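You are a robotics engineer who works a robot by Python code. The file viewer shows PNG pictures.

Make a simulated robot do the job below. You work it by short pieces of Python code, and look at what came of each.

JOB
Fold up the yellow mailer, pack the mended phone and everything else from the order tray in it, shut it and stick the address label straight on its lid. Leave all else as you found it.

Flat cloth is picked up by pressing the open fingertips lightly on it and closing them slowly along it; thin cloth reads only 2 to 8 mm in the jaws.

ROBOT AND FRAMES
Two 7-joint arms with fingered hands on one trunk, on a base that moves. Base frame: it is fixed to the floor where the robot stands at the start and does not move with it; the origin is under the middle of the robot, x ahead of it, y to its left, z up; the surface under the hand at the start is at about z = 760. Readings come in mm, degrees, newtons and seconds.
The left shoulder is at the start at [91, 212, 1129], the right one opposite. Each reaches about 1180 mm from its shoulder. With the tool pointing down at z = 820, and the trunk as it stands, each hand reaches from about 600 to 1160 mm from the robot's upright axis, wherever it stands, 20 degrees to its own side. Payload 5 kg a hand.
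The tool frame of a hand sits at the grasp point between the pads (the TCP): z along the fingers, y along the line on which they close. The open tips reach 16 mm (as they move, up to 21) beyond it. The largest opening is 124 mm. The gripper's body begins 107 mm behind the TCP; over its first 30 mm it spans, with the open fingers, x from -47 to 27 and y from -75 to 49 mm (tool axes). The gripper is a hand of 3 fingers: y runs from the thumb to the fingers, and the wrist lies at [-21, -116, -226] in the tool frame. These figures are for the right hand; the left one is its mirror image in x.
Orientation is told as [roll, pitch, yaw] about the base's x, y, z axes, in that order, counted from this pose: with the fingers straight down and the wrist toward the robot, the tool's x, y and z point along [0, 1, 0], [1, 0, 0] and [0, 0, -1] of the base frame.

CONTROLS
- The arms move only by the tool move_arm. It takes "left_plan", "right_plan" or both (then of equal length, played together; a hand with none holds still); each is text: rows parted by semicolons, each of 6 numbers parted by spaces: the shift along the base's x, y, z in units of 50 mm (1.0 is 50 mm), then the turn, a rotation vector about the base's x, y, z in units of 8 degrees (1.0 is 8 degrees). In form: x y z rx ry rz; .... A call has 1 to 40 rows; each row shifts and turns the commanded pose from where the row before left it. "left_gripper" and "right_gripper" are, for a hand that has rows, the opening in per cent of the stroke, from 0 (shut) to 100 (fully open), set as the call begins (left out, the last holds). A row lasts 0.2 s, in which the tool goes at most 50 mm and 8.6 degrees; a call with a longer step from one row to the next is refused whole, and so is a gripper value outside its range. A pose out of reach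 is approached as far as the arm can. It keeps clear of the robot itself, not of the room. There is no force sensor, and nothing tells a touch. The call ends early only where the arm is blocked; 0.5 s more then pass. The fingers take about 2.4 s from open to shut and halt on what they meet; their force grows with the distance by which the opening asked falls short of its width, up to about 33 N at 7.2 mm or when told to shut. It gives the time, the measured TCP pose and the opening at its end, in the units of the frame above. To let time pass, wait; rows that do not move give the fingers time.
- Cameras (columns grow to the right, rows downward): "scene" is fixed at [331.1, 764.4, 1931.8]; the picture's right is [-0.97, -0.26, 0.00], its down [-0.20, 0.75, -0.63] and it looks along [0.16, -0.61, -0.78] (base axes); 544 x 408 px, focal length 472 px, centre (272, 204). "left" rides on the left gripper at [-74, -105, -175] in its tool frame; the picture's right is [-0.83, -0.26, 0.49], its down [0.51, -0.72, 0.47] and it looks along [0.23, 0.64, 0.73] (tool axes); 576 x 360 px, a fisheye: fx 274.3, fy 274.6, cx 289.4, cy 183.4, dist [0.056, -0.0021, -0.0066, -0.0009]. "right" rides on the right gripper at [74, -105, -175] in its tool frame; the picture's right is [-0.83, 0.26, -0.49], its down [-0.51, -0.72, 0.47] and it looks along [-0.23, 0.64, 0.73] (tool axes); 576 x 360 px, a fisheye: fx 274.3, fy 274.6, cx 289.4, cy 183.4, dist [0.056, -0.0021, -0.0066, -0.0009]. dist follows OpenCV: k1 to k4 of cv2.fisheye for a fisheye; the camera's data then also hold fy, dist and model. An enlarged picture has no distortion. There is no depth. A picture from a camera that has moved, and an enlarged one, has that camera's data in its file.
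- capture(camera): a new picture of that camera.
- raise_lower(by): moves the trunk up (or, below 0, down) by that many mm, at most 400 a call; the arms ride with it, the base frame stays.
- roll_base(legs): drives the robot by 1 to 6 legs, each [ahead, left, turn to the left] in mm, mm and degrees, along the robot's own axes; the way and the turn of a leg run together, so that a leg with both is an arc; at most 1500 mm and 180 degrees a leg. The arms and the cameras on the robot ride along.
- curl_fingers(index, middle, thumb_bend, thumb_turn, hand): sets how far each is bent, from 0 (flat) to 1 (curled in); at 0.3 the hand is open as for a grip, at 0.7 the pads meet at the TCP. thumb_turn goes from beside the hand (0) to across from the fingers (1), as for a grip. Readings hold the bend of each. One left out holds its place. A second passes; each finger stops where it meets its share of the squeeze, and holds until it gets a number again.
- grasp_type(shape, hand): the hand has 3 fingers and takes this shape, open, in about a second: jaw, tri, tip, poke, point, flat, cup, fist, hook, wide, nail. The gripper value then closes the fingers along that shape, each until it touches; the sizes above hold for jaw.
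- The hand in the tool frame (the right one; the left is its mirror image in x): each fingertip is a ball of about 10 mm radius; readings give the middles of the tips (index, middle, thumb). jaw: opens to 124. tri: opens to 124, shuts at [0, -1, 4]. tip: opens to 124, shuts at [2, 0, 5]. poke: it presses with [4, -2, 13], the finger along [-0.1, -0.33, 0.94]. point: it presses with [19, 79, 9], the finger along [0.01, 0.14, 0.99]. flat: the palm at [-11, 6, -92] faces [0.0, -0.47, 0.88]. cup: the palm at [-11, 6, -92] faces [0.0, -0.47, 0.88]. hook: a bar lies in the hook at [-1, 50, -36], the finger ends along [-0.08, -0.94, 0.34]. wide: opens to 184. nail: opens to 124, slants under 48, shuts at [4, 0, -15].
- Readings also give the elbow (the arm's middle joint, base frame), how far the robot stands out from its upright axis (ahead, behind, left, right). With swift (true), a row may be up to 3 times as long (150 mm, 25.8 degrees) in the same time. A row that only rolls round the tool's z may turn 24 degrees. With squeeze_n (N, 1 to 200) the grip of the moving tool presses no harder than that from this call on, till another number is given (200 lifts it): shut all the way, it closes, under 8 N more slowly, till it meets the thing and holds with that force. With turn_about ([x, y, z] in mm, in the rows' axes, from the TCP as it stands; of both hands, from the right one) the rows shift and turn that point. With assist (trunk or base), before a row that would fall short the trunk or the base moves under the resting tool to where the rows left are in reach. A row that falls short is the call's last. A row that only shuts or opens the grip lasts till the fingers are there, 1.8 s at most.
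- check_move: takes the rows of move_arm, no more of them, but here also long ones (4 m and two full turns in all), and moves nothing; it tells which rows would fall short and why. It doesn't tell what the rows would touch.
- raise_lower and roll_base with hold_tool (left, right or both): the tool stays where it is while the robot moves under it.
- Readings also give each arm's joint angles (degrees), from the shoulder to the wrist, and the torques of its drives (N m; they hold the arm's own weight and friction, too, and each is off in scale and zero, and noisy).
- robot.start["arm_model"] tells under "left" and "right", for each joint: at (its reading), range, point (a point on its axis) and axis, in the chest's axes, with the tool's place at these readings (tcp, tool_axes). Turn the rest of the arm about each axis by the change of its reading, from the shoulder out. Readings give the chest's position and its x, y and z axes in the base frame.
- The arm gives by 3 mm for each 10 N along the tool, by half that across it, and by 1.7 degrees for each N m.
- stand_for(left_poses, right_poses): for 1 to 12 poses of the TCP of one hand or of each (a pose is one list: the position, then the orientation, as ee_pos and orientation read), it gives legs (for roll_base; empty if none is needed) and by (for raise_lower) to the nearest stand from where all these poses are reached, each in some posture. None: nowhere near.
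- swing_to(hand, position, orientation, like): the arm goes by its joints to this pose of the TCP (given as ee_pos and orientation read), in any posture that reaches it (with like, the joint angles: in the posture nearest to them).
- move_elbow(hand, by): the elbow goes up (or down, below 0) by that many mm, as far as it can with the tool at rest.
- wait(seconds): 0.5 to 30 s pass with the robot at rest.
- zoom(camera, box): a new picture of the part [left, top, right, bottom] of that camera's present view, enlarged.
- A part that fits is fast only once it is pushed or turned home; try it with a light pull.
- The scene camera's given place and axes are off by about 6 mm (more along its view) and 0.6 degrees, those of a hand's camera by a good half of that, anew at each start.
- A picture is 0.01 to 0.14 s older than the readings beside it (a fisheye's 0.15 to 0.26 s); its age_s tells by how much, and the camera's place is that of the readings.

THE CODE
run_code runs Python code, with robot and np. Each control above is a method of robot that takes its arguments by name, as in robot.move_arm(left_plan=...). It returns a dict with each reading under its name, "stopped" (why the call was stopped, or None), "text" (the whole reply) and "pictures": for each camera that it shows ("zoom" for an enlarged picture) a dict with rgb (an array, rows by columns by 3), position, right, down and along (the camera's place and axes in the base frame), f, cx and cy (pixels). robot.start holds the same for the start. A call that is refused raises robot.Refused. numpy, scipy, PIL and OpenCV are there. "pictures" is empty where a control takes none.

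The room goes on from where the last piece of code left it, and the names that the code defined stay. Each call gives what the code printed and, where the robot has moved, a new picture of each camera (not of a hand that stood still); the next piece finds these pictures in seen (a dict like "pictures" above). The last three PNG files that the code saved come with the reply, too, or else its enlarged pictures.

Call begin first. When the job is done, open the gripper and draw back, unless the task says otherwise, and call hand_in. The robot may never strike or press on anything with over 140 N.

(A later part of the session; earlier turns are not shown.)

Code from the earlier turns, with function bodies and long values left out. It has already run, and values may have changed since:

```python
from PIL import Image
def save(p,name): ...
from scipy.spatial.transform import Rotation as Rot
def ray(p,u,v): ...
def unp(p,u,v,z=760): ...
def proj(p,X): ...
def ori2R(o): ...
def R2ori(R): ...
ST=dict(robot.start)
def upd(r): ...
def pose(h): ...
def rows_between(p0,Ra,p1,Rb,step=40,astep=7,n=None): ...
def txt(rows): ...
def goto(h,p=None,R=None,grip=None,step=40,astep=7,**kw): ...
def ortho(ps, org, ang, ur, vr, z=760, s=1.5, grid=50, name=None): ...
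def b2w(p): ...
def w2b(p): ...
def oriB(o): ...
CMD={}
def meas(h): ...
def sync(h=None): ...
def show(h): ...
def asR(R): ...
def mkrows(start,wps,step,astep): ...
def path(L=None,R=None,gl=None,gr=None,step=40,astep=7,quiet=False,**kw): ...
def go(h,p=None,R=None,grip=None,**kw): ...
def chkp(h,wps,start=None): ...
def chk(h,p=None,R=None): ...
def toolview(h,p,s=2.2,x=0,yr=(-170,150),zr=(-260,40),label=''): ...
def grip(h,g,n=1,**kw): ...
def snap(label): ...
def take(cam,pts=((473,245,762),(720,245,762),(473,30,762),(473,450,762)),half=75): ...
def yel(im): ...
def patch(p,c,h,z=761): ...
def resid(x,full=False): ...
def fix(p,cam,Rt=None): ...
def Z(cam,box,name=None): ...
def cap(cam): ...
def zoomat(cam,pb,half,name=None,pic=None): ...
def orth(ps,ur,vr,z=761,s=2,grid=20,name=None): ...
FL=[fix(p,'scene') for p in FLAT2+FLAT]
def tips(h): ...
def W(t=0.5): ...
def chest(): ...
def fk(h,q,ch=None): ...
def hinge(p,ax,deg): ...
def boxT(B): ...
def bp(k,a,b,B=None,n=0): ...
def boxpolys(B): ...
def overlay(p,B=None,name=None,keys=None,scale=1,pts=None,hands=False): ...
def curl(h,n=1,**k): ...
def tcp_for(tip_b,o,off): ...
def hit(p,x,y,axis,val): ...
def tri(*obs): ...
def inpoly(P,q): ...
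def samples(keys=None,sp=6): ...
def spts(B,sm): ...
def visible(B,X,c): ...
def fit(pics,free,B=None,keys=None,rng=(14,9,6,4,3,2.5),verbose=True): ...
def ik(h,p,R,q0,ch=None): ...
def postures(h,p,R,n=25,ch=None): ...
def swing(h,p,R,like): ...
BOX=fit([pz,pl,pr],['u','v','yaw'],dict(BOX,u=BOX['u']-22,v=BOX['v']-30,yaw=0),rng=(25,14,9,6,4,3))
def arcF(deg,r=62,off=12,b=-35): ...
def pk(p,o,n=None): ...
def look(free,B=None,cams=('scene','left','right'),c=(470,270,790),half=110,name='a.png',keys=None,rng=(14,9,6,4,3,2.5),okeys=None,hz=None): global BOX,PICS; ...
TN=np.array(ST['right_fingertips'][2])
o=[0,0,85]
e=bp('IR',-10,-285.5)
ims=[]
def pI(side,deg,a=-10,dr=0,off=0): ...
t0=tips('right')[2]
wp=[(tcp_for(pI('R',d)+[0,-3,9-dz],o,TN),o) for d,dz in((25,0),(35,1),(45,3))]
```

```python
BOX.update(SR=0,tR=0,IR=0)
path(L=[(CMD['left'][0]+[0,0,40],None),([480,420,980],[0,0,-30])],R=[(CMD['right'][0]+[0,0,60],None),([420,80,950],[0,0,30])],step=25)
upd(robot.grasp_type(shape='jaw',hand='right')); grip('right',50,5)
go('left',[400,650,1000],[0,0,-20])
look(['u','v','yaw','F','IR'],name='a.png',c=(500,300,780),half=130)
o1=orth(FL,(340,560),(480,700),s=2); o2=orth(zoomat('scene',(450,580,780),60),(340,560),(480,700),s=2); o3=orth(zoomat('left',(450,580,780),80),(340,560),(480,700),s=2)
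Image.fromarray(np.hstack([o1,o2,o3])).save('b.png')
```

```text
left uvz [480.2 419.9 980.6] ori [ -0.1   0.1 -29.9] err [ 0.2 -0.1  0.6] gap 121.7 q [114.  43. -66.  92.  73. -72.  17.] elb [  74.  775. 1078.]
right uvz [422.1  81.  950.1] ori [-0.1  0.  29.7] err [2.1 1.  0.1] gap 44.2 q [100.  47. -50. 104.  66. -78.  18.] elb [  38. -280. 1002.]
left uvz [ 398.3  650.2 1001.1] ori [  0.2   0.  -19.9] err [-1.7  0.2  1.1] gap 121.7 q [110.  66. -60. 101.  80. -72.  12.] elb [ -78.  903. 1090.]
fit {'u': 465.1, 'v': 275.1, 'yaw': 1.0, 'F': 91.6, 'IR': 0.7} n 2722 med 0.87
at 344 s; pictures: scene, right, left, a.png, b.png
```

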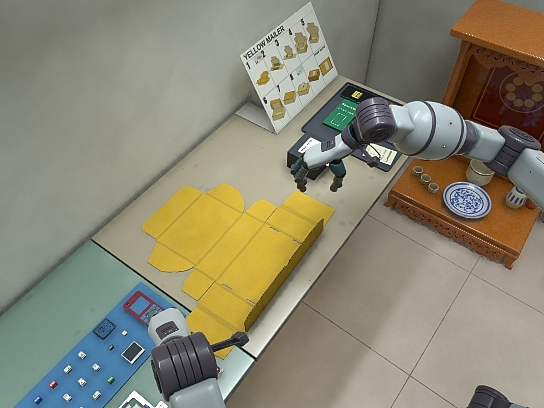

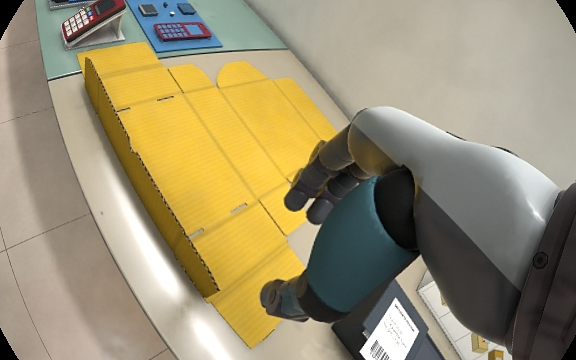

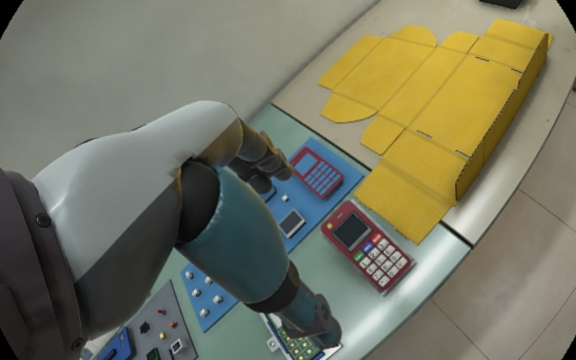

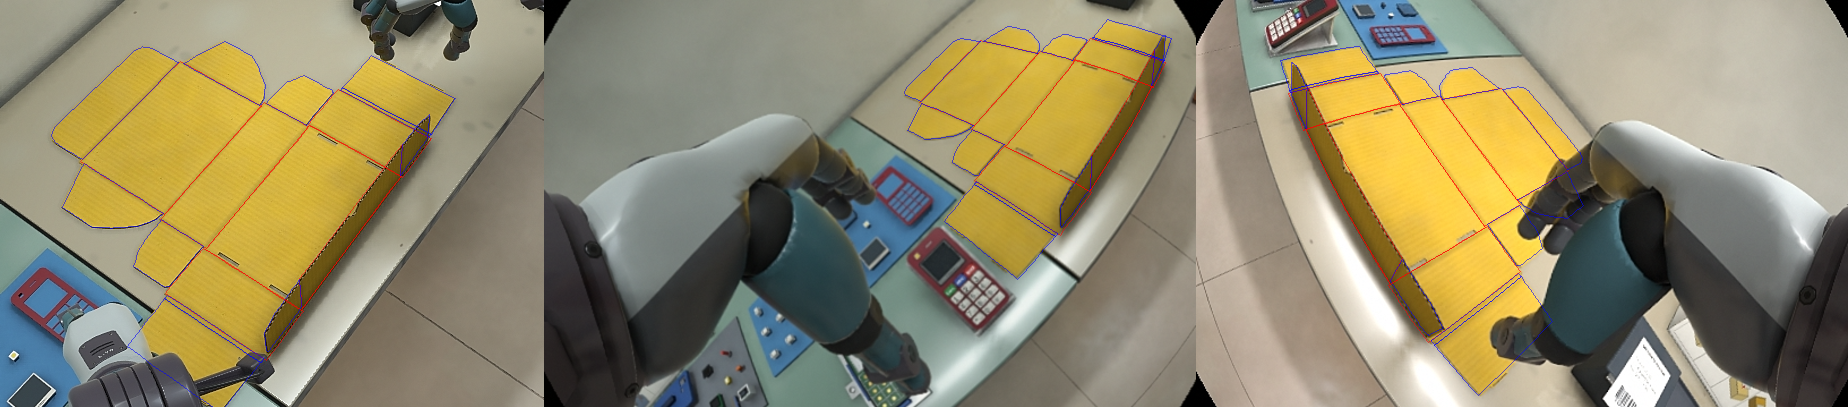

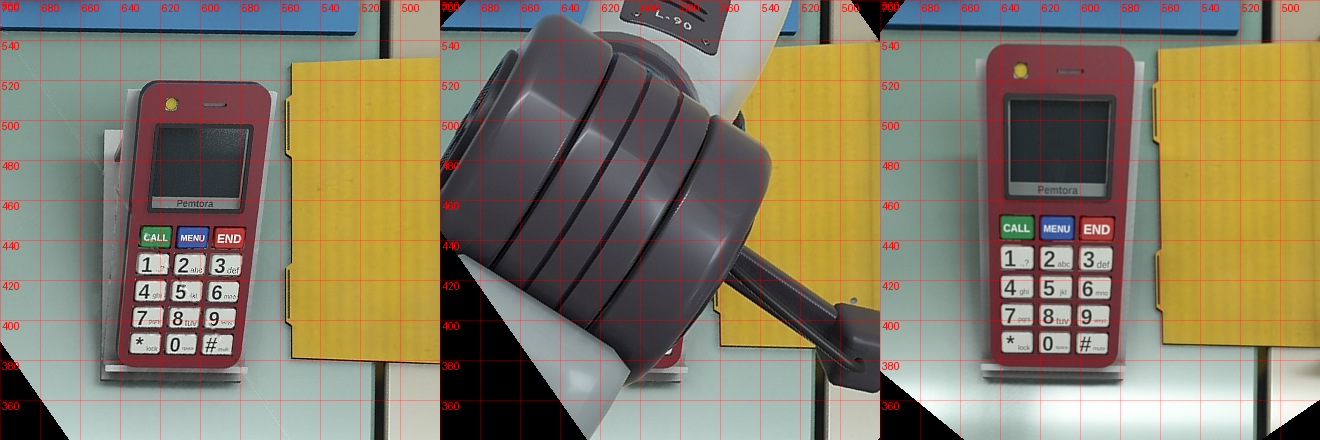

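```python
BOX.update(IR=0)
g=bp('F',-78-56,-42); print(g)
o=[0,0,BOX['yaw']]
path(R=[(g+[0,0,90],o),(g,o)],gr=40,step=25); W(); print(tips('right'))
grip('right',0,6,squeeze_n=15); print(ST['right_finger_gap'],tips('right'))
go('right',g+[-25,-40,1],[0,0,0.5],step=8); W()
look(['u','v','yaw','F'],dict(BOX,u=BOX['u']-25,v=BOX['v']-40),c=(480,240,780),half=130,rng=(20,12,8,5,3))
```

```text
[389.4 231.8 816.8]
right uvz [391.5 231.  815.2] ori [ 0.2 -0.1  0.7] err [ 2.1 -0.8 -1.6] gap 49.7 q [ 93.  32. -63. 109.  34. -90.  62.] elb [  83. -175.  926.]
[[425.2 239.4 810.5]
 [426.8 216.7 810.6]
 [355.4 230.  812.7]]
0.9 [[396.2 239.4 810.5]
 [397.8 215.  812.2]
 [378.6 229.9 812.6]]
right uvz [365.7 193.5 814.9] ori [0.1 0.1 0.5] err [ 1.3  1.7 -2.9] gap 0.6 q [ 92.  38. -62. 114.  36. -90.  63.] elb [  61. -212.  929.]
fit {'u': 435.9, 'v': 243.1, 'yaw': 6.3, 'F': 88.0} n 2330 med 0.93
at 353 s; pictures: scene, right, a.png
```

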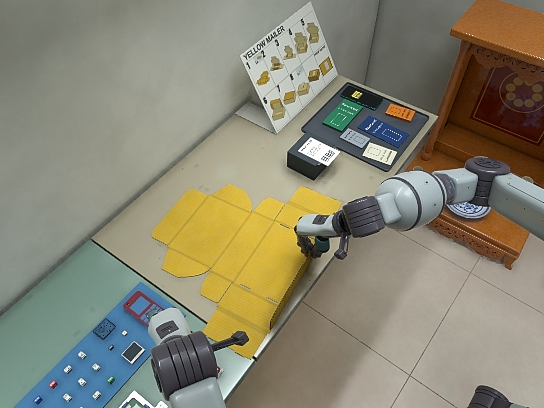

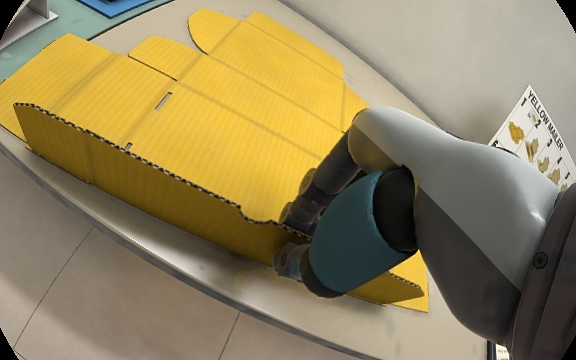

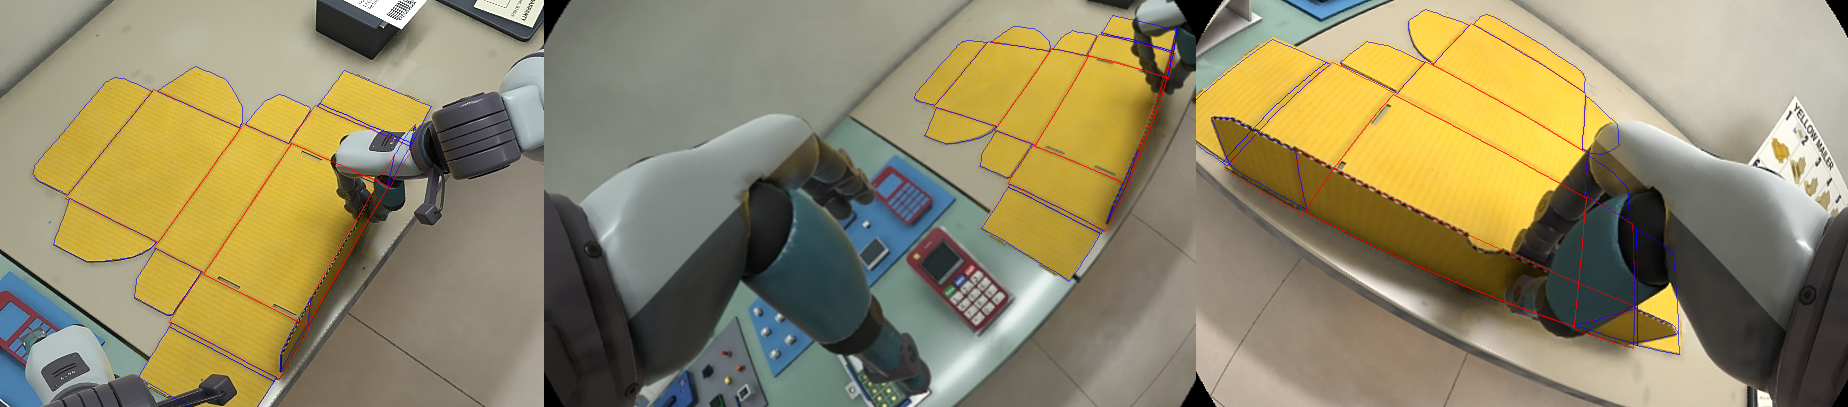

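```python
print(chkp('right',[(CMD['right'][0]+[-110,-22,0],[0,0,-6])]))
go('right',CMD['right'][0]+[-10,-25,1],[0,0,-6],step=8)
go('right',CMD['right'][0]+[-95,0,0],[0,0,-6],step=10); W()
look(['u','v','yaw','F'],dict(BOX,u=BOX['u']-103,v=BOX['v']-22,yaw=0),c=(420,220,780),half=130,rng=(25,16,10,6,4,3))
```

```text
every row is in reach
right uvz [356.9 167.6 816.7] ori [ 0.2 -0.1 -5.8] err [ 2.5  0.8 -2.1] gap 0.0 q [ 90.  39. -60. 117.  34. -94.  67.] elb [  49. -225.  929.]
right uvz [259.6 166.7 818.9] ori [-0.1  0.1 -6.2] err [ 0.2 -0.   0.1] gap 0.0 q [  87.   43.  -61.  130.   33. -101.   75.] elb [  22. -249.  919.]
fit {'u': 334.9, 'v': 204.1, 'yaw': -3.3, 'F': 77.1} n 2064 med 0.7
at 357 s; pictures: scene, right, a.png
```

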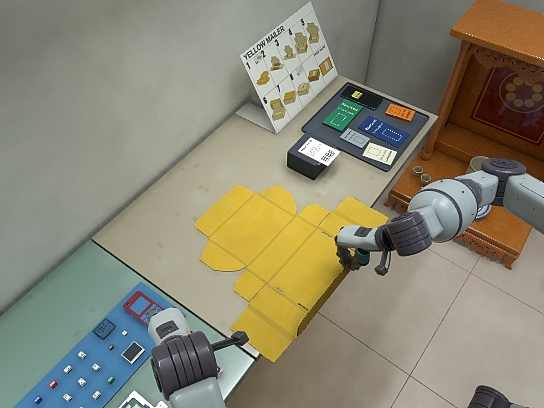

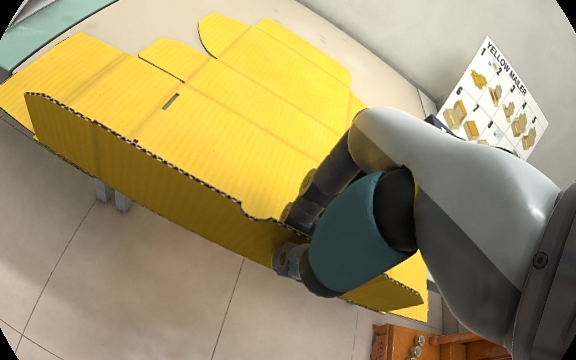

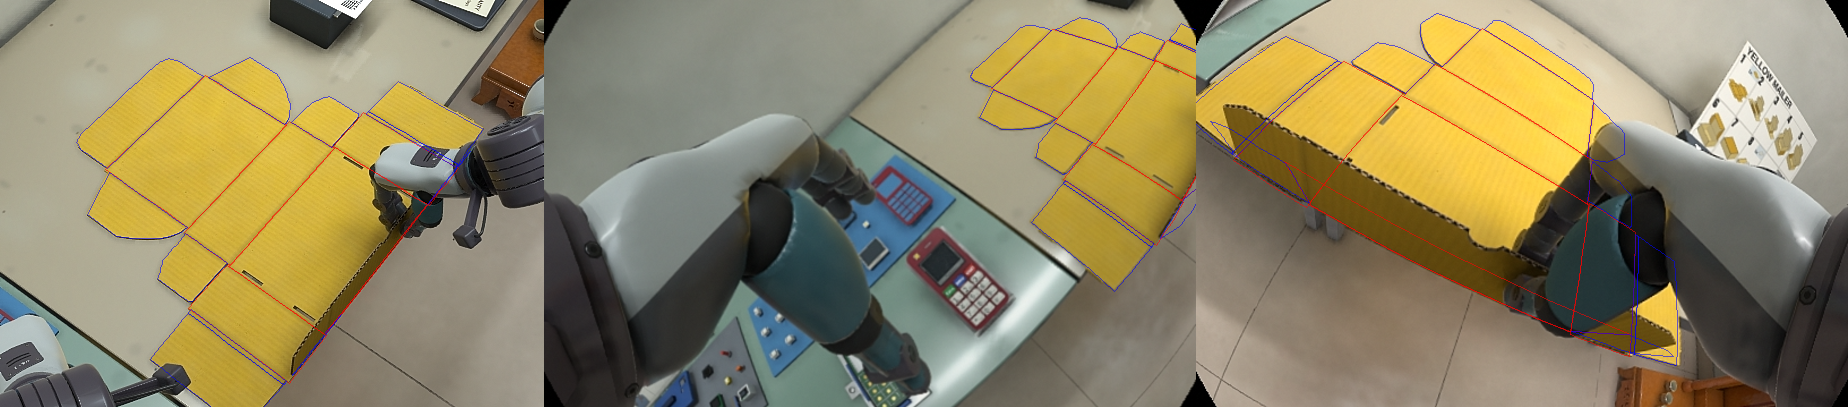

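```python
go('right',CMD['right'][0],[0,0,-3],step=8)
P0,Q0=CMD['right']; piv=np.array([318,P0[1],760.])
def tilt(d):
    Q=Rot.from_euler('y',-d,degrees=True).as_matrix(); return (piv+Q@(P0-piv),Q@Q0)
wp=[tilt(d) for d in (6,12,18,24)]
print(chkp('right',wp)); path(R=wp,step=6,astep=3); W(1)
th=np.radians(24); c0=335-318
look(['u','v','z','yaw','pitch','B','lid'],dict(BOX,u=318+c0*np.cos(th),z=761+c0*np.sin(th),pitch=-24,F=90,yaw=0,B=-6,lid=-3),c=(450,220,820),half=130,rng=(25,16,10,6,4,3))
```

```text
right uvz [259.8 166.7 819. ] ori [-0.1  0.1 -3.3] err [ 0.4 -0.1  0.2] gap 0.0 q [ 87.  44. -61. 130.  34. -99.  72.] elb [  17. -256.  921.]
every row is in reach
right uvz [241.  167.  790.6] ori [  1.6 -23.8  -3.5] err [0.5 0.2 0.7] gap 0.0 q [ 79.  48. -72. 139.  -3. -91.  81.] elb [ -34. -277.  893.]
fit {'u': 330.8, 'v': 207.3, 'z': 766.4, 'yaw': -3.4, 'pitch': -21.9, 'B': -5.7, 'lid': 0.6} n 2048 med 0.66
at 361 s; pictures: scene, right, a.png
```

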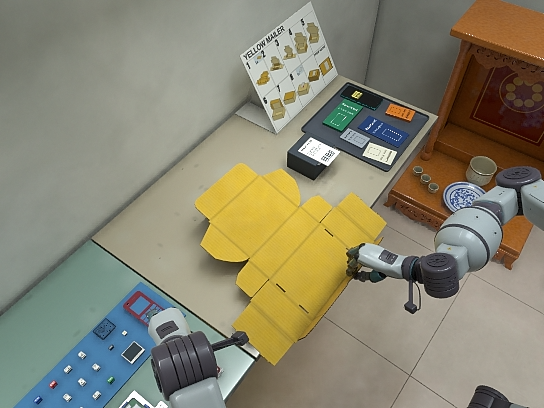

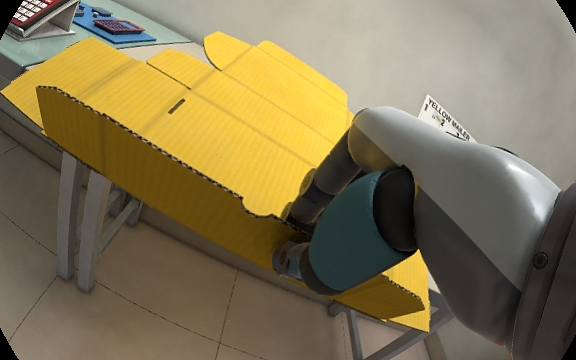

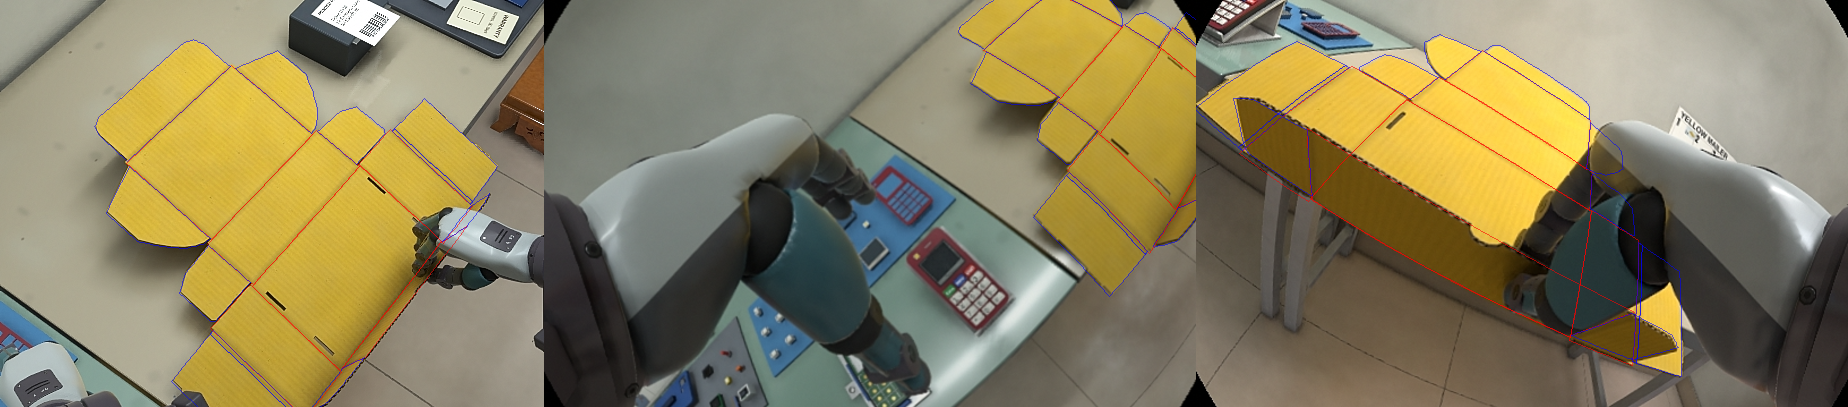

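```python
r=upd(robot.roll_base(legs=[[0,0,-18]],hold_tool='both')); W(); 
print(CMD['right'][0]); sync(); show('left'); show('right'); print(ST['robot x, y, heading'],ST['right_finger_gap'])
upd(robot.grasp_type(shape='hook',hand='left')); W(1.5); print(ST['left_fingertips'],ST['left_bend'])
curl('left',3,index=0.88,middle=0.86); print(ST['left_fingertips'],ST['left_bend'])
go('left',[520,380,1020],[0,0,-10])
look(['u','v','z','yaw','pitch','B','lid'],c=(450,220,820),half=130)
print(bp('tuck',385,0),bp('tuck',385,60))
Z('left',[150,60,400,310],'b.png');
```

```text
[240.5 166.8 789.9]
left uvz [ 397.6  648.8 1001.8] ori [  0.    0.  -19.8] err [0. 0. 0.] gap 121.7 q [102.  96. -58. 108.  88. -63.  11.] elb [ -97.  897. 1151.]
right uvz [240.3 166.9 790. ] ori [  1.1 -23.7  -3.4] err [0. 0. 0.] gap 0.0 q [ 84.  28. -77. 130.  -1. -88.  72.] elb [ -91. -258.  851.]
[-264.0, 379.0, -38.3] 0.0
[[-12.4, 42.1, -19.5], [14.7, 46.2, -12.6], [-62.8, 58.7, -51.6]] [0.59, 0.52, 0.75, 0.13]
[[-8.4, -19.0, -39.9], [13.2, -16.4, -36.4], [-62.8, 58.7, -51.6]] [0.88, 0.86, 0.75, 0.13]
left uvz [ 518.7  379.3 1020.1] ori [ 0.1  0.3 -9.9] err [-1.3 -0.7  0.1] gap 81.1 q [110.  59. -57.  99.  61. -85.  41.] elb [ 143.  732. 1084.]
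fit {'u': 330.4, 'v': 208.2, 'z': 766.3, 'yaw': -2.6, 'pitch': -21.6, 'B': -5.6, 'lid': 0.5} n 1585 med 0.72
[697.  191.5 881.9] [699.8 251.4 881.9]
at 373 s; pictures: scene, left, a.png, b.png
```

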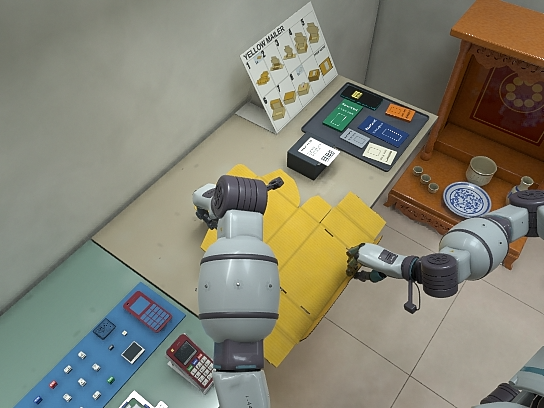

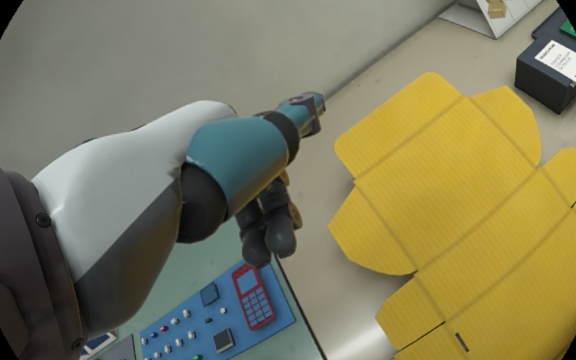

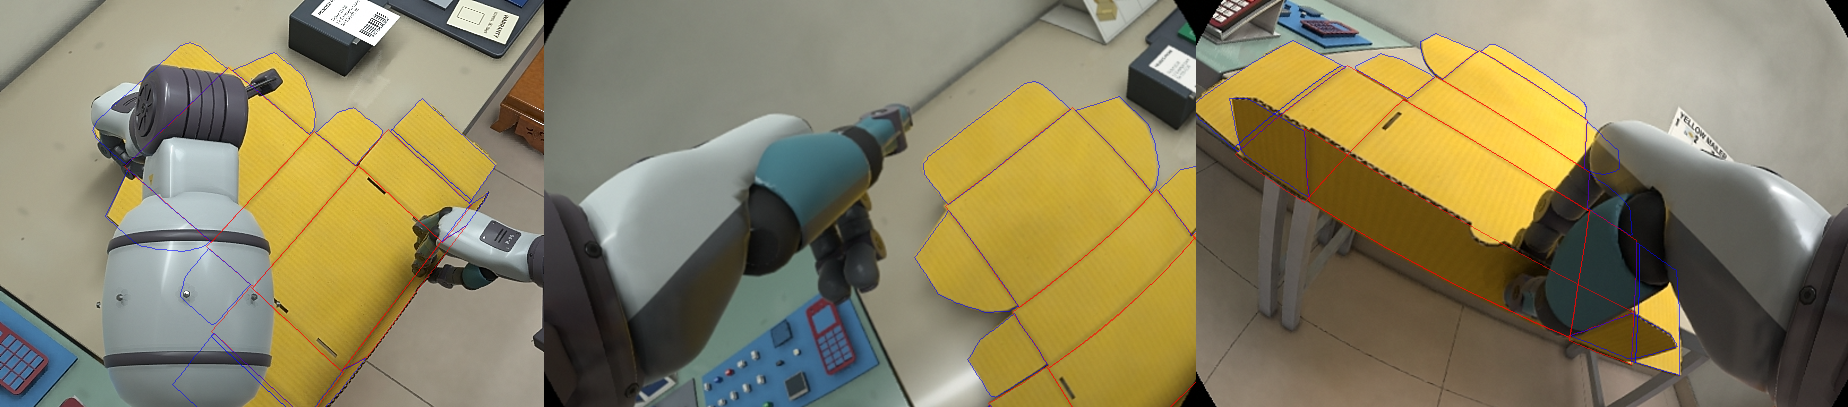

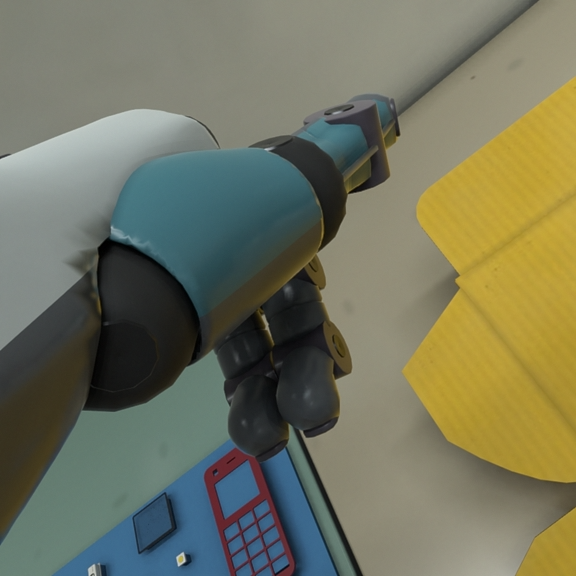

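```python
curl('left',3,thumb_bend=0.1,thumb_turn=0.05); print(ST['left_fingertips'])
HK=np.array(ST['left_fingertips'][:2]).mean(0)
def hk(p,o): return (tcp_for(p,o,HK),o)
oh=[0,0,-3]
wp=[hk([728,235,960],oh),hk([728,235,850],oh),hk([677,237,850],oh)]
print(chkp('left',wp))
path(L=wp,step=20); W(); print(tips('left'))
P1,Q1=CMD['right']
def tilt2(d):
    Q=Rot.from_euler('y',d,degrees=True).as_matrix(); piv=np.array([318,P1[1],760.]); return (piv+Q@(P1-piv),Q@Q1)
path(R=[tilt2(5)+(3,),tilt2(10)+(3,),tilt2(19)+(6,)],L=[hk([682,237,845],oh)+(3,),hk([686,237,830],oh)+(3,),hk([690,237,812],oh)+(6,)]); W()
look(['u','v','z','yaw','pitch','B','lid'],dict(BOX,u=333,z=762,pitch=-3,B=6,lid=3),c=(480,220,800),half=130,rng=(20,12,8,5,3))
```

```text
[[-8.4, -19.0, -39.9], [13.2, -16.4, -36.4], [-131.5, -56.4, -100.0]]
every row is in reach
left uvz [694.7 235.1 812.3] ori [ 0.2 -0.3 -2.9] err [0.2 1.5 0.4] gap 127.7 q [107.  32. -66.  60.  45. -66.  43.] elb [ 225.  528. 1015.]
[[675.4 227.5 852.3]
 [679.1 248.9 848.8]
 [631.  106.5 912.5]]
left uvz [707.3 233.7 774.4] ori [ 0.1  0.  -2.9] err [-0.3  0.   0.5] gap 127.6 q [105.  30. -66.  54.  45. -63.  41.] elb [ 226.  512. 1000.]
right uvz [254.6 167.4 814.7] ori [ 0.  -4.8 -3.3] err [0.3 0.5 1. ] gap 0.0 q [ 90.  23. -69. 123.  26. -96.  65.] elb [ -40. -232.  884.]
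fit {'u': 330.1, 'v': 208.2, 'z': 772.0, 'yaw': -1.3, 'pitch': -5.6, 'B': 3.0, 'lid': 2.5} n 1349 med 0.79
at 385 s; pictures: scene, right, left, a.png
```

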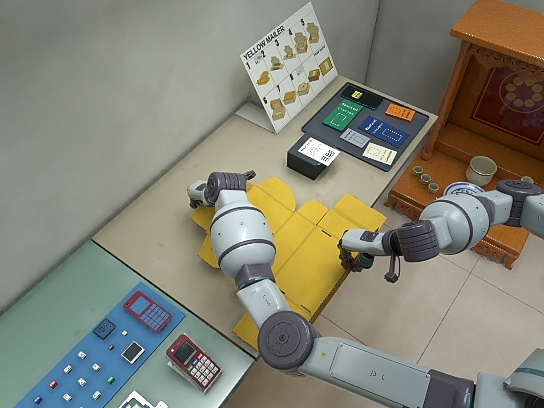

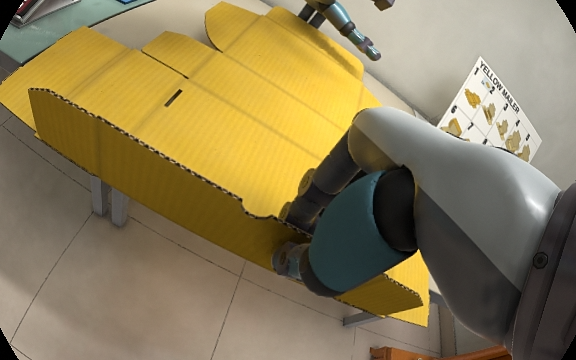

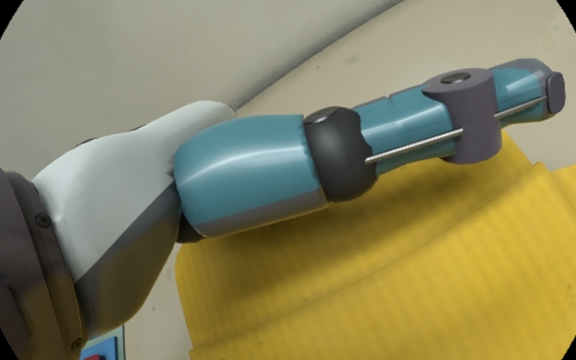

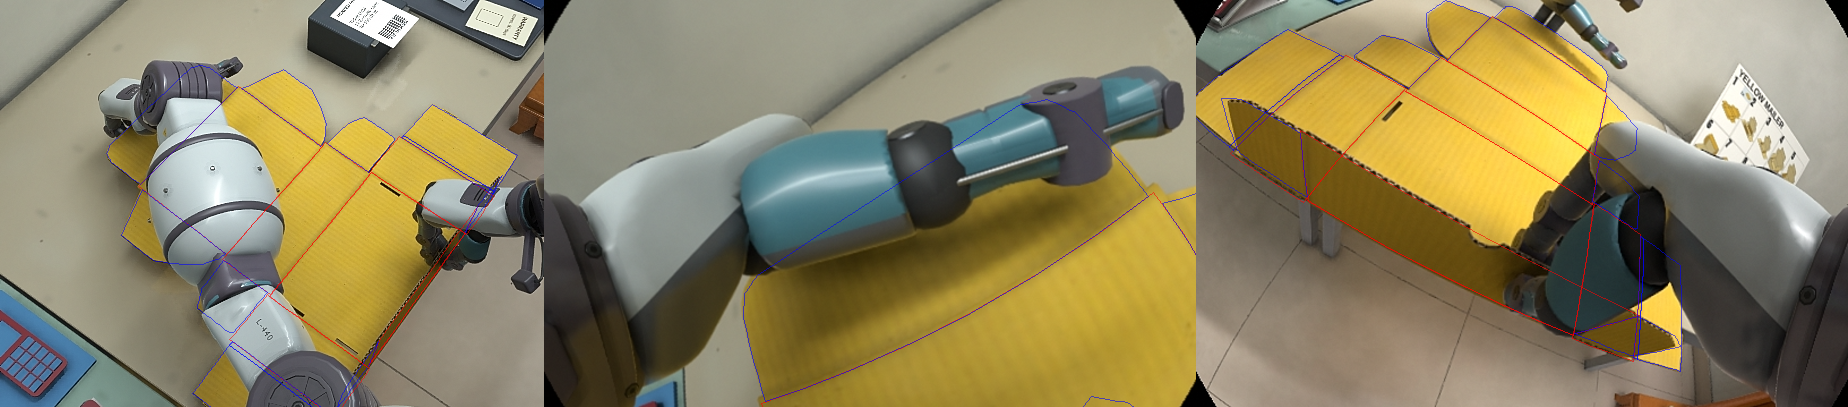

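```python
path(R=[(CMD['right'][0]+[25,0,0],[0,-3,-3],5),(CMD['right'][0]+[27,0,-8],[0,-2,-3],3)],L=[(CMD['left'][0]+[25,0,0],None,5),(CMD['left'][0]+[27,0,-5],None,3)])
grip('right',35,4,squeeze_n=200); go('right',CMD['right'][0]+[0,0,75],step=15)
go('right',[370,-20,880],[0,-15,45],grip=0); grip('right',0,3)
look(['u','v','z','yaw','pitch','B','lid'],dict(BOX,u=358,z=763,pitch=-3,B=6,lid=3),c=(480,220,800),half=130,rng=(20,12,8,5,3),name='b.png')
hp=bp('IR',42,-256); print(hp)
```

```text
left uvz [733.4 232.8 769.1] ori [ 0.1  0.  -2.9] err [-1.2 -0.9  0.2] gap 128.0 q [106.  26. -65.  45.  46. -59.  36.] elb [ 229.  473. 1003.]
right uvz [280.2 169.2 807.6] ori [ 0.1 -2.3 -2.8] err [-1.1  2.2  1.9] gap 0.0 q [ 91.  22. -68. 118.  29. -94.  63.] elb [ -29. -224.  887.]
right uvz [281.5 168.3 880.7] ori [-0.  -2.4 -2.8] err [0.2 1.3 0. ] gap 45.0 q [  96.   20.  -64.  119.   34. -100.   62.] elb [  -3. -222.  921.]
right uvz [373.1 -20.4 878.5] ori [  0.1 -15.3  44.7] err [ 3.1 -0.4 -1.5] gap 0.2 q [ 94.  40. -54.  99.  82. -57. -16.] elb [-115. -342.  948.]
fit {'u': 352.6, 'v': 209.5, 'z': 763.0, 'yaw': -0.9, 'pitch': -11.3, 'B': -4.8, 'lid': 2.7} n 1654 med 0.63
[390.  -47.1 771.2]
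at 395 s; pictures: scene, right, left, b.png
```

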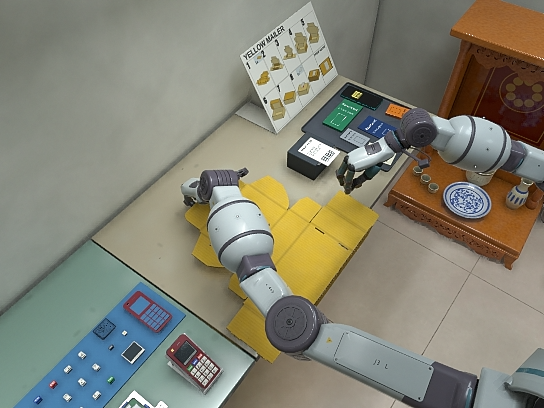

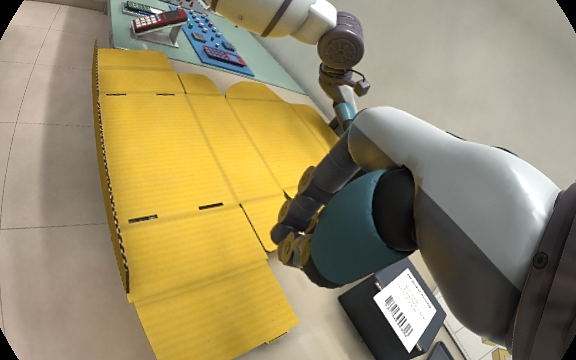

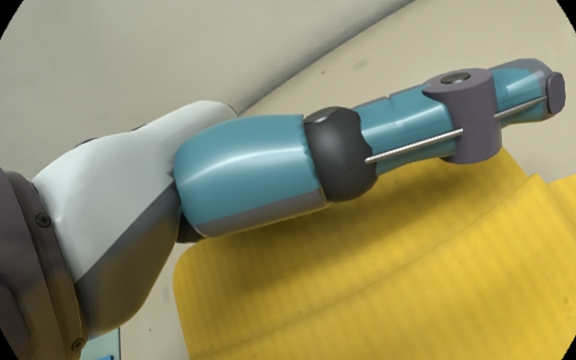

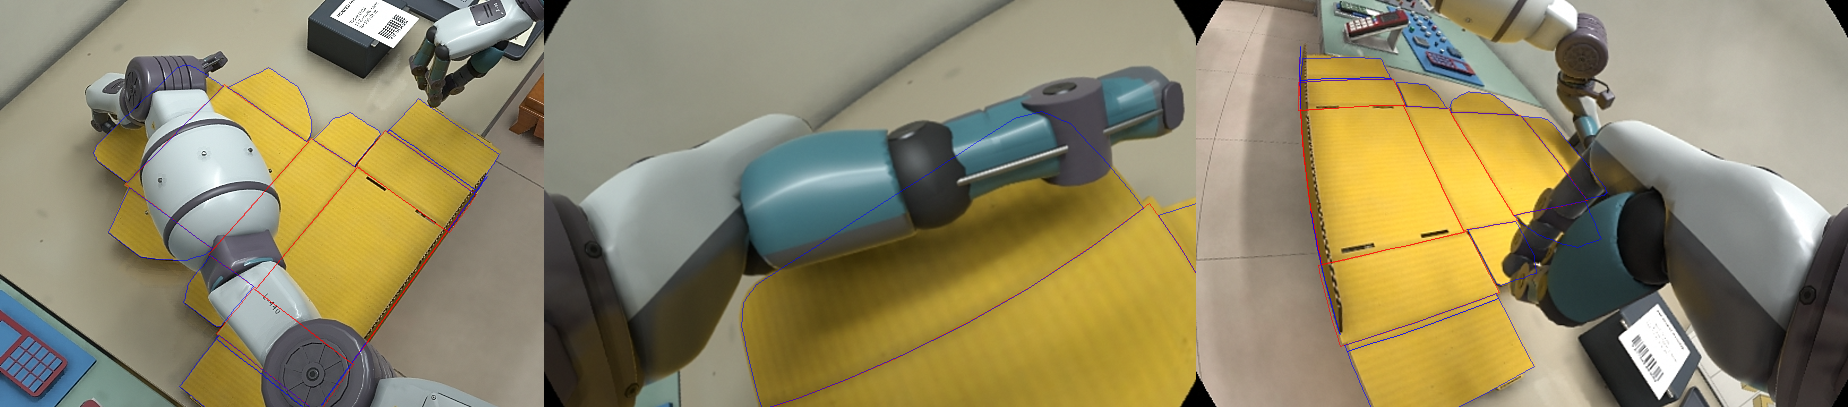

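```python
go('right',[397,-48,800],step=20); go('right',[397,-48,772],step=6); W()
BOX.update(z=761.2,pitch=0,B=6,lid=4)
look(['u','v','yaw','B','lid','tuck'],c=(480,220,800),half=130,name=None)
HK=np.array(ST['left_fingertips'][:2]).mean(0); print(HK,tips('left'),bp('tuck',385,27))
def tk(Bd,lid=None,tuck=None,d=24): 
    return bp('tuck',385-d,27,dict(BOX,B=Bd,lid=min(Bd*0.65,19) if lid is None else lid,tuck=min(Bd*0.15,5) if tuck is None else tuck),n=-12)
oh=[0,0,BOX['yaw']]
wp=[hk(tk(b),oh) for b in (10,15,20,25,30,35)]
print(chkp('left',wp+[hk(tk(b),oh) for b in (50,70,90,110,125)]))
path(L=wp,step=15); W()
look(['u','v','yaw','B','lid','tuck'],dict(BOX,B=35,lid=19,tuck=5),c=(480,220,860),half=130,rng=(25,16,10,6,4,3))
print(tips('left'),bp('tuck',385,27))
```

```text
right uvz [397.6 -45.5 798. ] ori [  0.1 -15.3  44.7] err [ 0.6  2.5 -2. ] gap 0.2 q [ 89.  38. -54.  91.  84. -53. -26.] elb [-123. -326.  912.]
right uvz [397.5 -47.8 778.8] ori [ -0.  -15.5  44.7] err [0.5 0.2 6.8] gap 0.2 q [ 88.  38. -55.  90.  84. -51. -28.] elb [-123. -326.  908.]
fit {'u': 352.3, 'v': 209.3, 'yaw': -0.9, 'B': 5.6, 'lid': 8.2, 'tuck': 1.3} n 1507 med 0.71
[  3.3 -17.7 -37.9] [[712.6 228.5 808.5]
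 [716.2 248.  805.5]
 [668.6 104.1 868.5]] [730.4 230.6 824.4]
every row is in reach
left uvz [638.6 227.9 931.5] ori [ 0.1 -0.3 -1. ] err [-1.4 -0.7  1.9] gap 128.4 q [111.  36. -63.  74.  46. -80.  48.] elb [ 226.  561. 1053.]
fit {'u': 348.0, 'v': 209.1, 'yaw': 0.4, 'B': 40.4, 'lid': 10.4, 'tuck': 6.5} n 1176 med 0.77
[[ 626.5  219.4  971.4]
 [ 622.7  242.5  968.2]
 [ 579.2   96.6 1031.3]] [623.7 237.9 993.7]
at 403 s; pictures: scene, right, left, a.png
```

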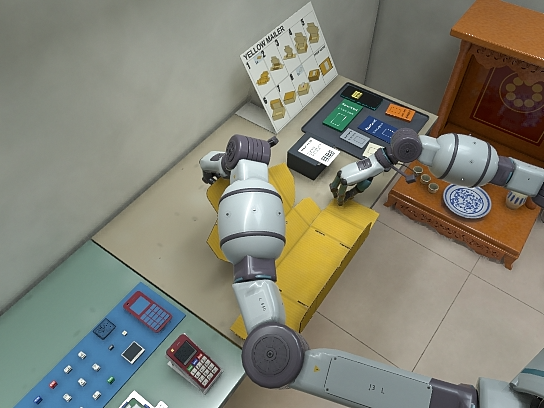

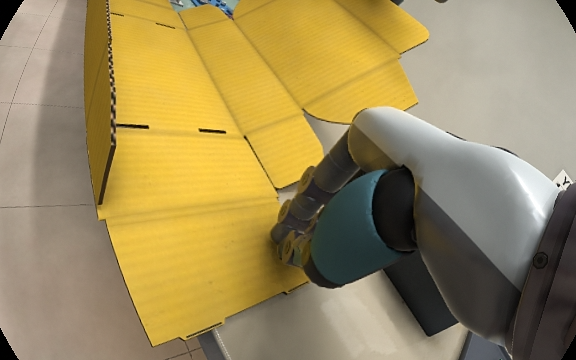

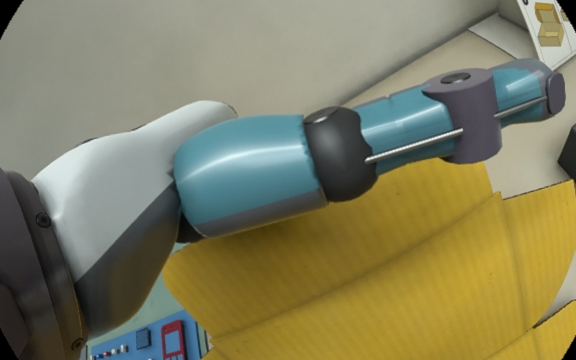

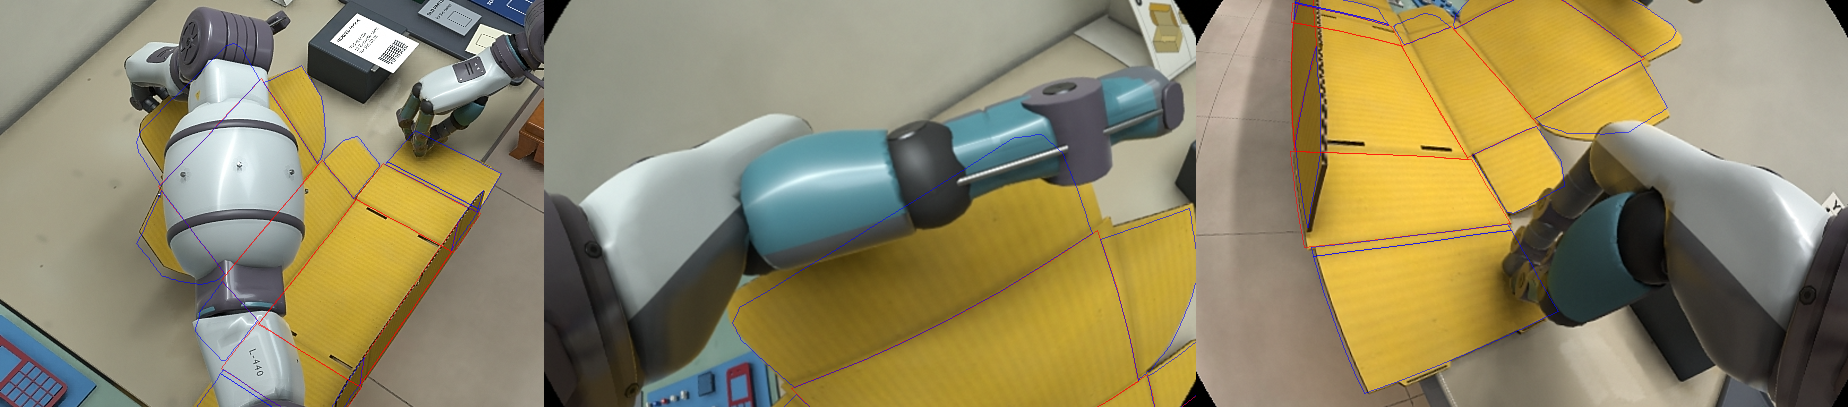

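```python
look(['u','v','z','yaw','pitch','roll','B','lid','tuck','SR','IR','SL'],dict(BOX,z=768,pitch=-6,B=32,lid=15),c=(480,220,860),half=130,rng=(20,14,10,6,4,3,3))
print(tips('left'),bp('tuck',385,27)); print(tips('right'))
```

```text
fit {'u': 347.9, 'v': 207.9, 'z': 758.2, 'yaw': 0.3, 'pitch': -10.9, 'roll': 3.3, 'B': 22.1, 'lid': 19.4, 'tuck': 1.9, 'SR': 0.2, 'IR': 12.6, 'SL': 0.6} n 1433 med 0.61
[[ 626.5  219.4  971.4]
 [ 622.7  242.5  968.2]
 [ 579.2   96.6 1031.3]] [627.8 225.6 999. ]
[[394.7 -34.8 775.5]
 [408.2 -56.1 777.8]
 [394.6 -49.6 776.6]]
at 403 s; pictures: a.png
```

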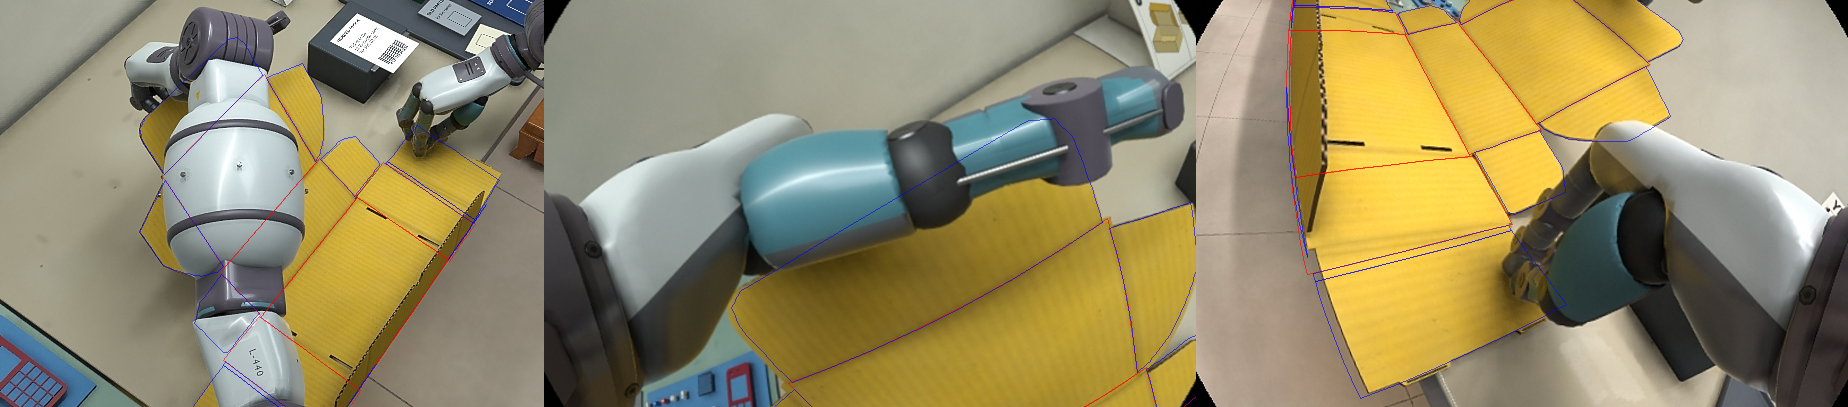

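```python
BOX=fit(PICS,['u','v','z','yaw','pitch','roll','B','lid','tuck','SR','IR','SL'],dict(BOX,z=776,pitch=0,roll=4,B=33,lid=18,SR=2,IR=2),rng=(14,10,6,4,3,3))
Image.fromarray(np.hstack([overlay(p,scale=408/p['rgb'].shape[0])[:407] for p in PICS])).save('a.png')
print(tips('left'),bp('tuck',385,27))
```

```text
fit {'u': 344.6, 'v': 208.2, 'z': 775.9, 'yaw': 0.9, 'pitch': 1.6, 'roll': 3.2, 'B': 35.1, 'lid': 17.9, 'tuck': 3.3, 'SR': 2.1, 'IR': -3.8, 'SL': 1.2} n 1447 med 0.58
[[ 626.5  219.4  971.4]
 [ 622.7  242.5  968.2]
 [ 579.2   96.6 1031.3]] [627.6 226.7 998.7]
at 403 s; pictures: a.png
```

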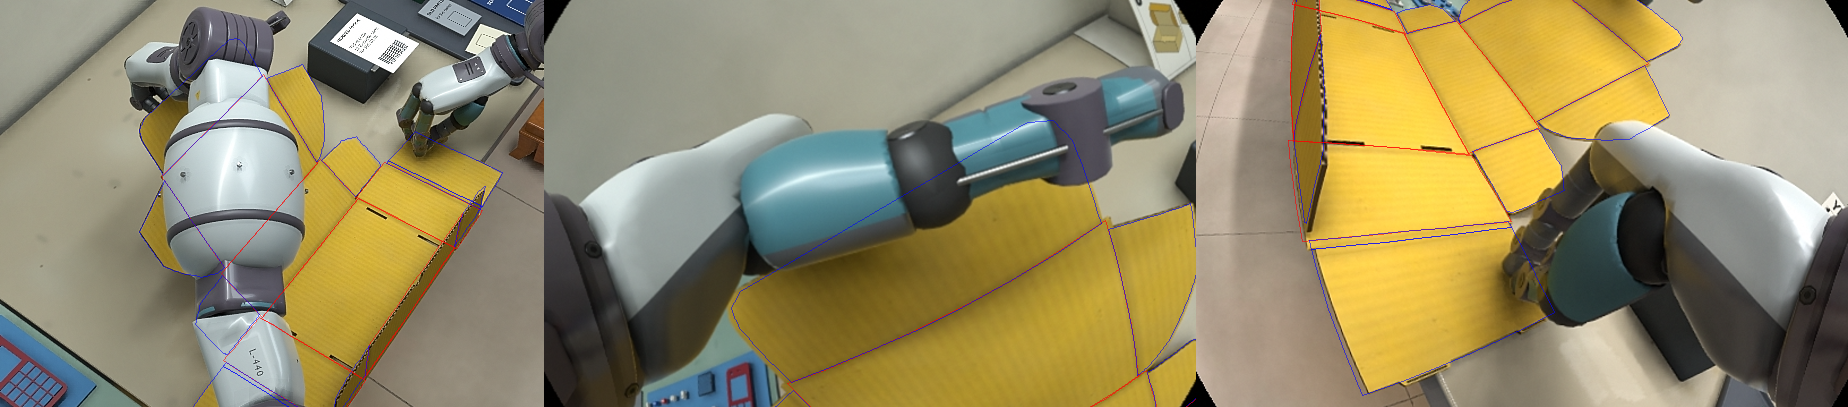

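```python
def tk(Bd,z,roll,lid=19,tuck=4,d=25,b=25): 
    return bp('tuck',385-d,b,dict(BOX,B=Bd,z=z,roll=roll,pitch=0,lid=lid,tuck=tuck),n=-12)
oh=[0,0,1]
wp=[hk(tk(b,z,r),oh) for b,z,r in ((40,774,3),(45,772,2.5),(50,770,2),(55,768,1.5),(60,766,1),(65,764,.5),(70,762,0))]
path(L=wp,step=15); W()
look(['u','v','z','yaw','roll','B','lid','tuck'],dict(BOX,B=70,z=763,roll=0.5,pitch=0,SR=0,IR=0,SL=0),c=(420,220,880),half=140,rng=(25,16,10,6,4,3))
print(tips('left'),bp('tuck',385,27))
```

```text
left uvz [ 478.8  231.8 1001.4] ori [-0.1  0.1  0.8] err [-0.8 -0.2 -0.4] gap 128.6 q [112.  45. -61. 103.  50. -97.  64.] elb [ 201.  630. 1066.]
fit {'u': 344.6, 'v': 209.9, 'z': 760.6, 'yaw': 1.1, 'roll': 0.2, 'B': 73.6, 'lid': 16.6, 'tuck': 3.0} n 1553 med 0.82
[[ 456.5  225.7 1046.6]
 [ 462.6  244.4 1037.9]
 [ 425.5   99.6 1102.1]] [ 439.7  237.6 1064.3]
at 408 s; pictures: scene, left, a.png
```

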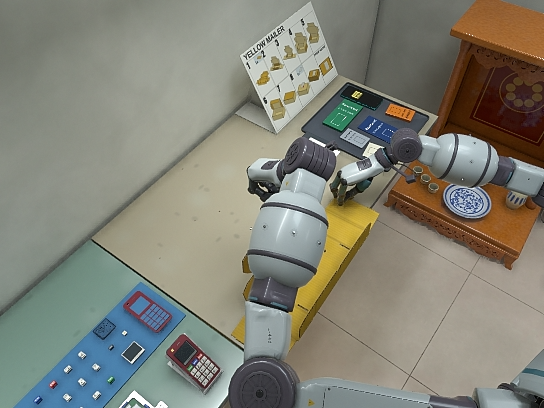

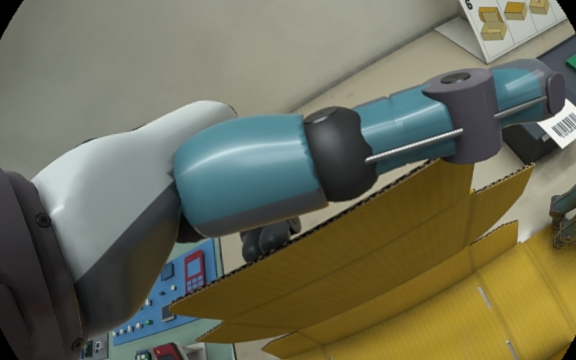

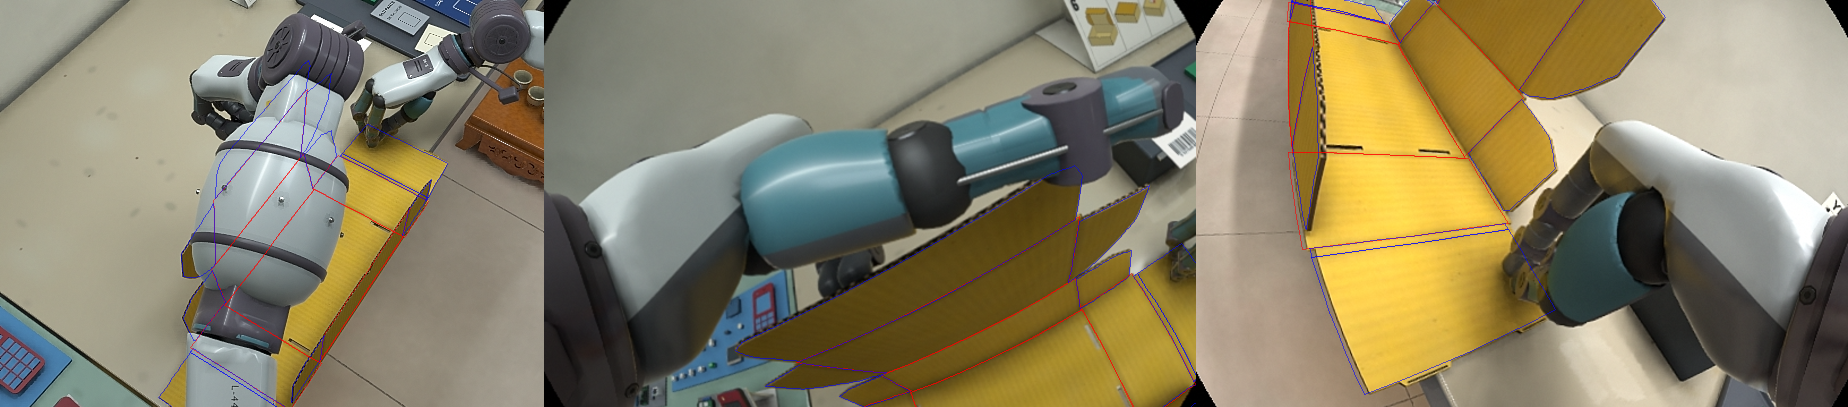

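```python
BOX.update(z=761,roll=0)
def tk(Bd,lid=17,tuck=3,d=25,b=25): 
    return bp('tuck',385-d,b,dict(BOX,B=Bd,lid=lid,tuck=tuck),n=-13)
wp=[hk(tk(b),oh) for b in (80,87,94,100,106,112,118)]
print(chkp('left',wp))
path(L=wp,step=15); W()
look(['u','v','yaw','B','lid','tuck'],dict(BOX,B=118),c=(380,220,880),half=140,rng=(25,16,10,6,4,3))
wp=[hk(tk(b,lid=l,tuck=0),oh) for b,l in ((112,13),(105,9),(98,5),(90,1),(80,0),(72,0))]
path(L=wp,step=15); W(1)
look(['u','v','yaw','B','lid','tuck'],dict(BOX,B=86,lid=0,tuck=0),c=(380,220,880),half=140,rng=(30,20,12,8,5,3),name='b.png')
```

```text
every row is in reach
left uvz [265.9 228.3 944.4] ori [-0.1  0.   0.8] err [-0.6 -1.7 -0. ] gap 127.0 q [ 112.   52.  -70.  134.   54. -106.   90.] elb [ 180.  678. 1073.]
fit {'u': 344.7, 'v': 209.4, 'yaw': 1.1, 'B': 106.2, 'lid': 35.5, 'tuck': -6.3} n 1393 med 0.86
left uvz [538.1 234.1 986.7] ori [-0.1  0.1  0.8] err [-1.4 -0.8 -0.6] gap 127.9 q [117.  44. -69.  93.  52. -89.  61.] elb [ 207.  622. 1093.]
fit {'u': 344.7, 'v': 210.4, 'yaw': 1.1, 'B': 81.5, 'lid': -0.7, 'tuck': 17.8} n 1458 med 0.9
at 418 s; pictures: scene, left, a.png, b.png
```

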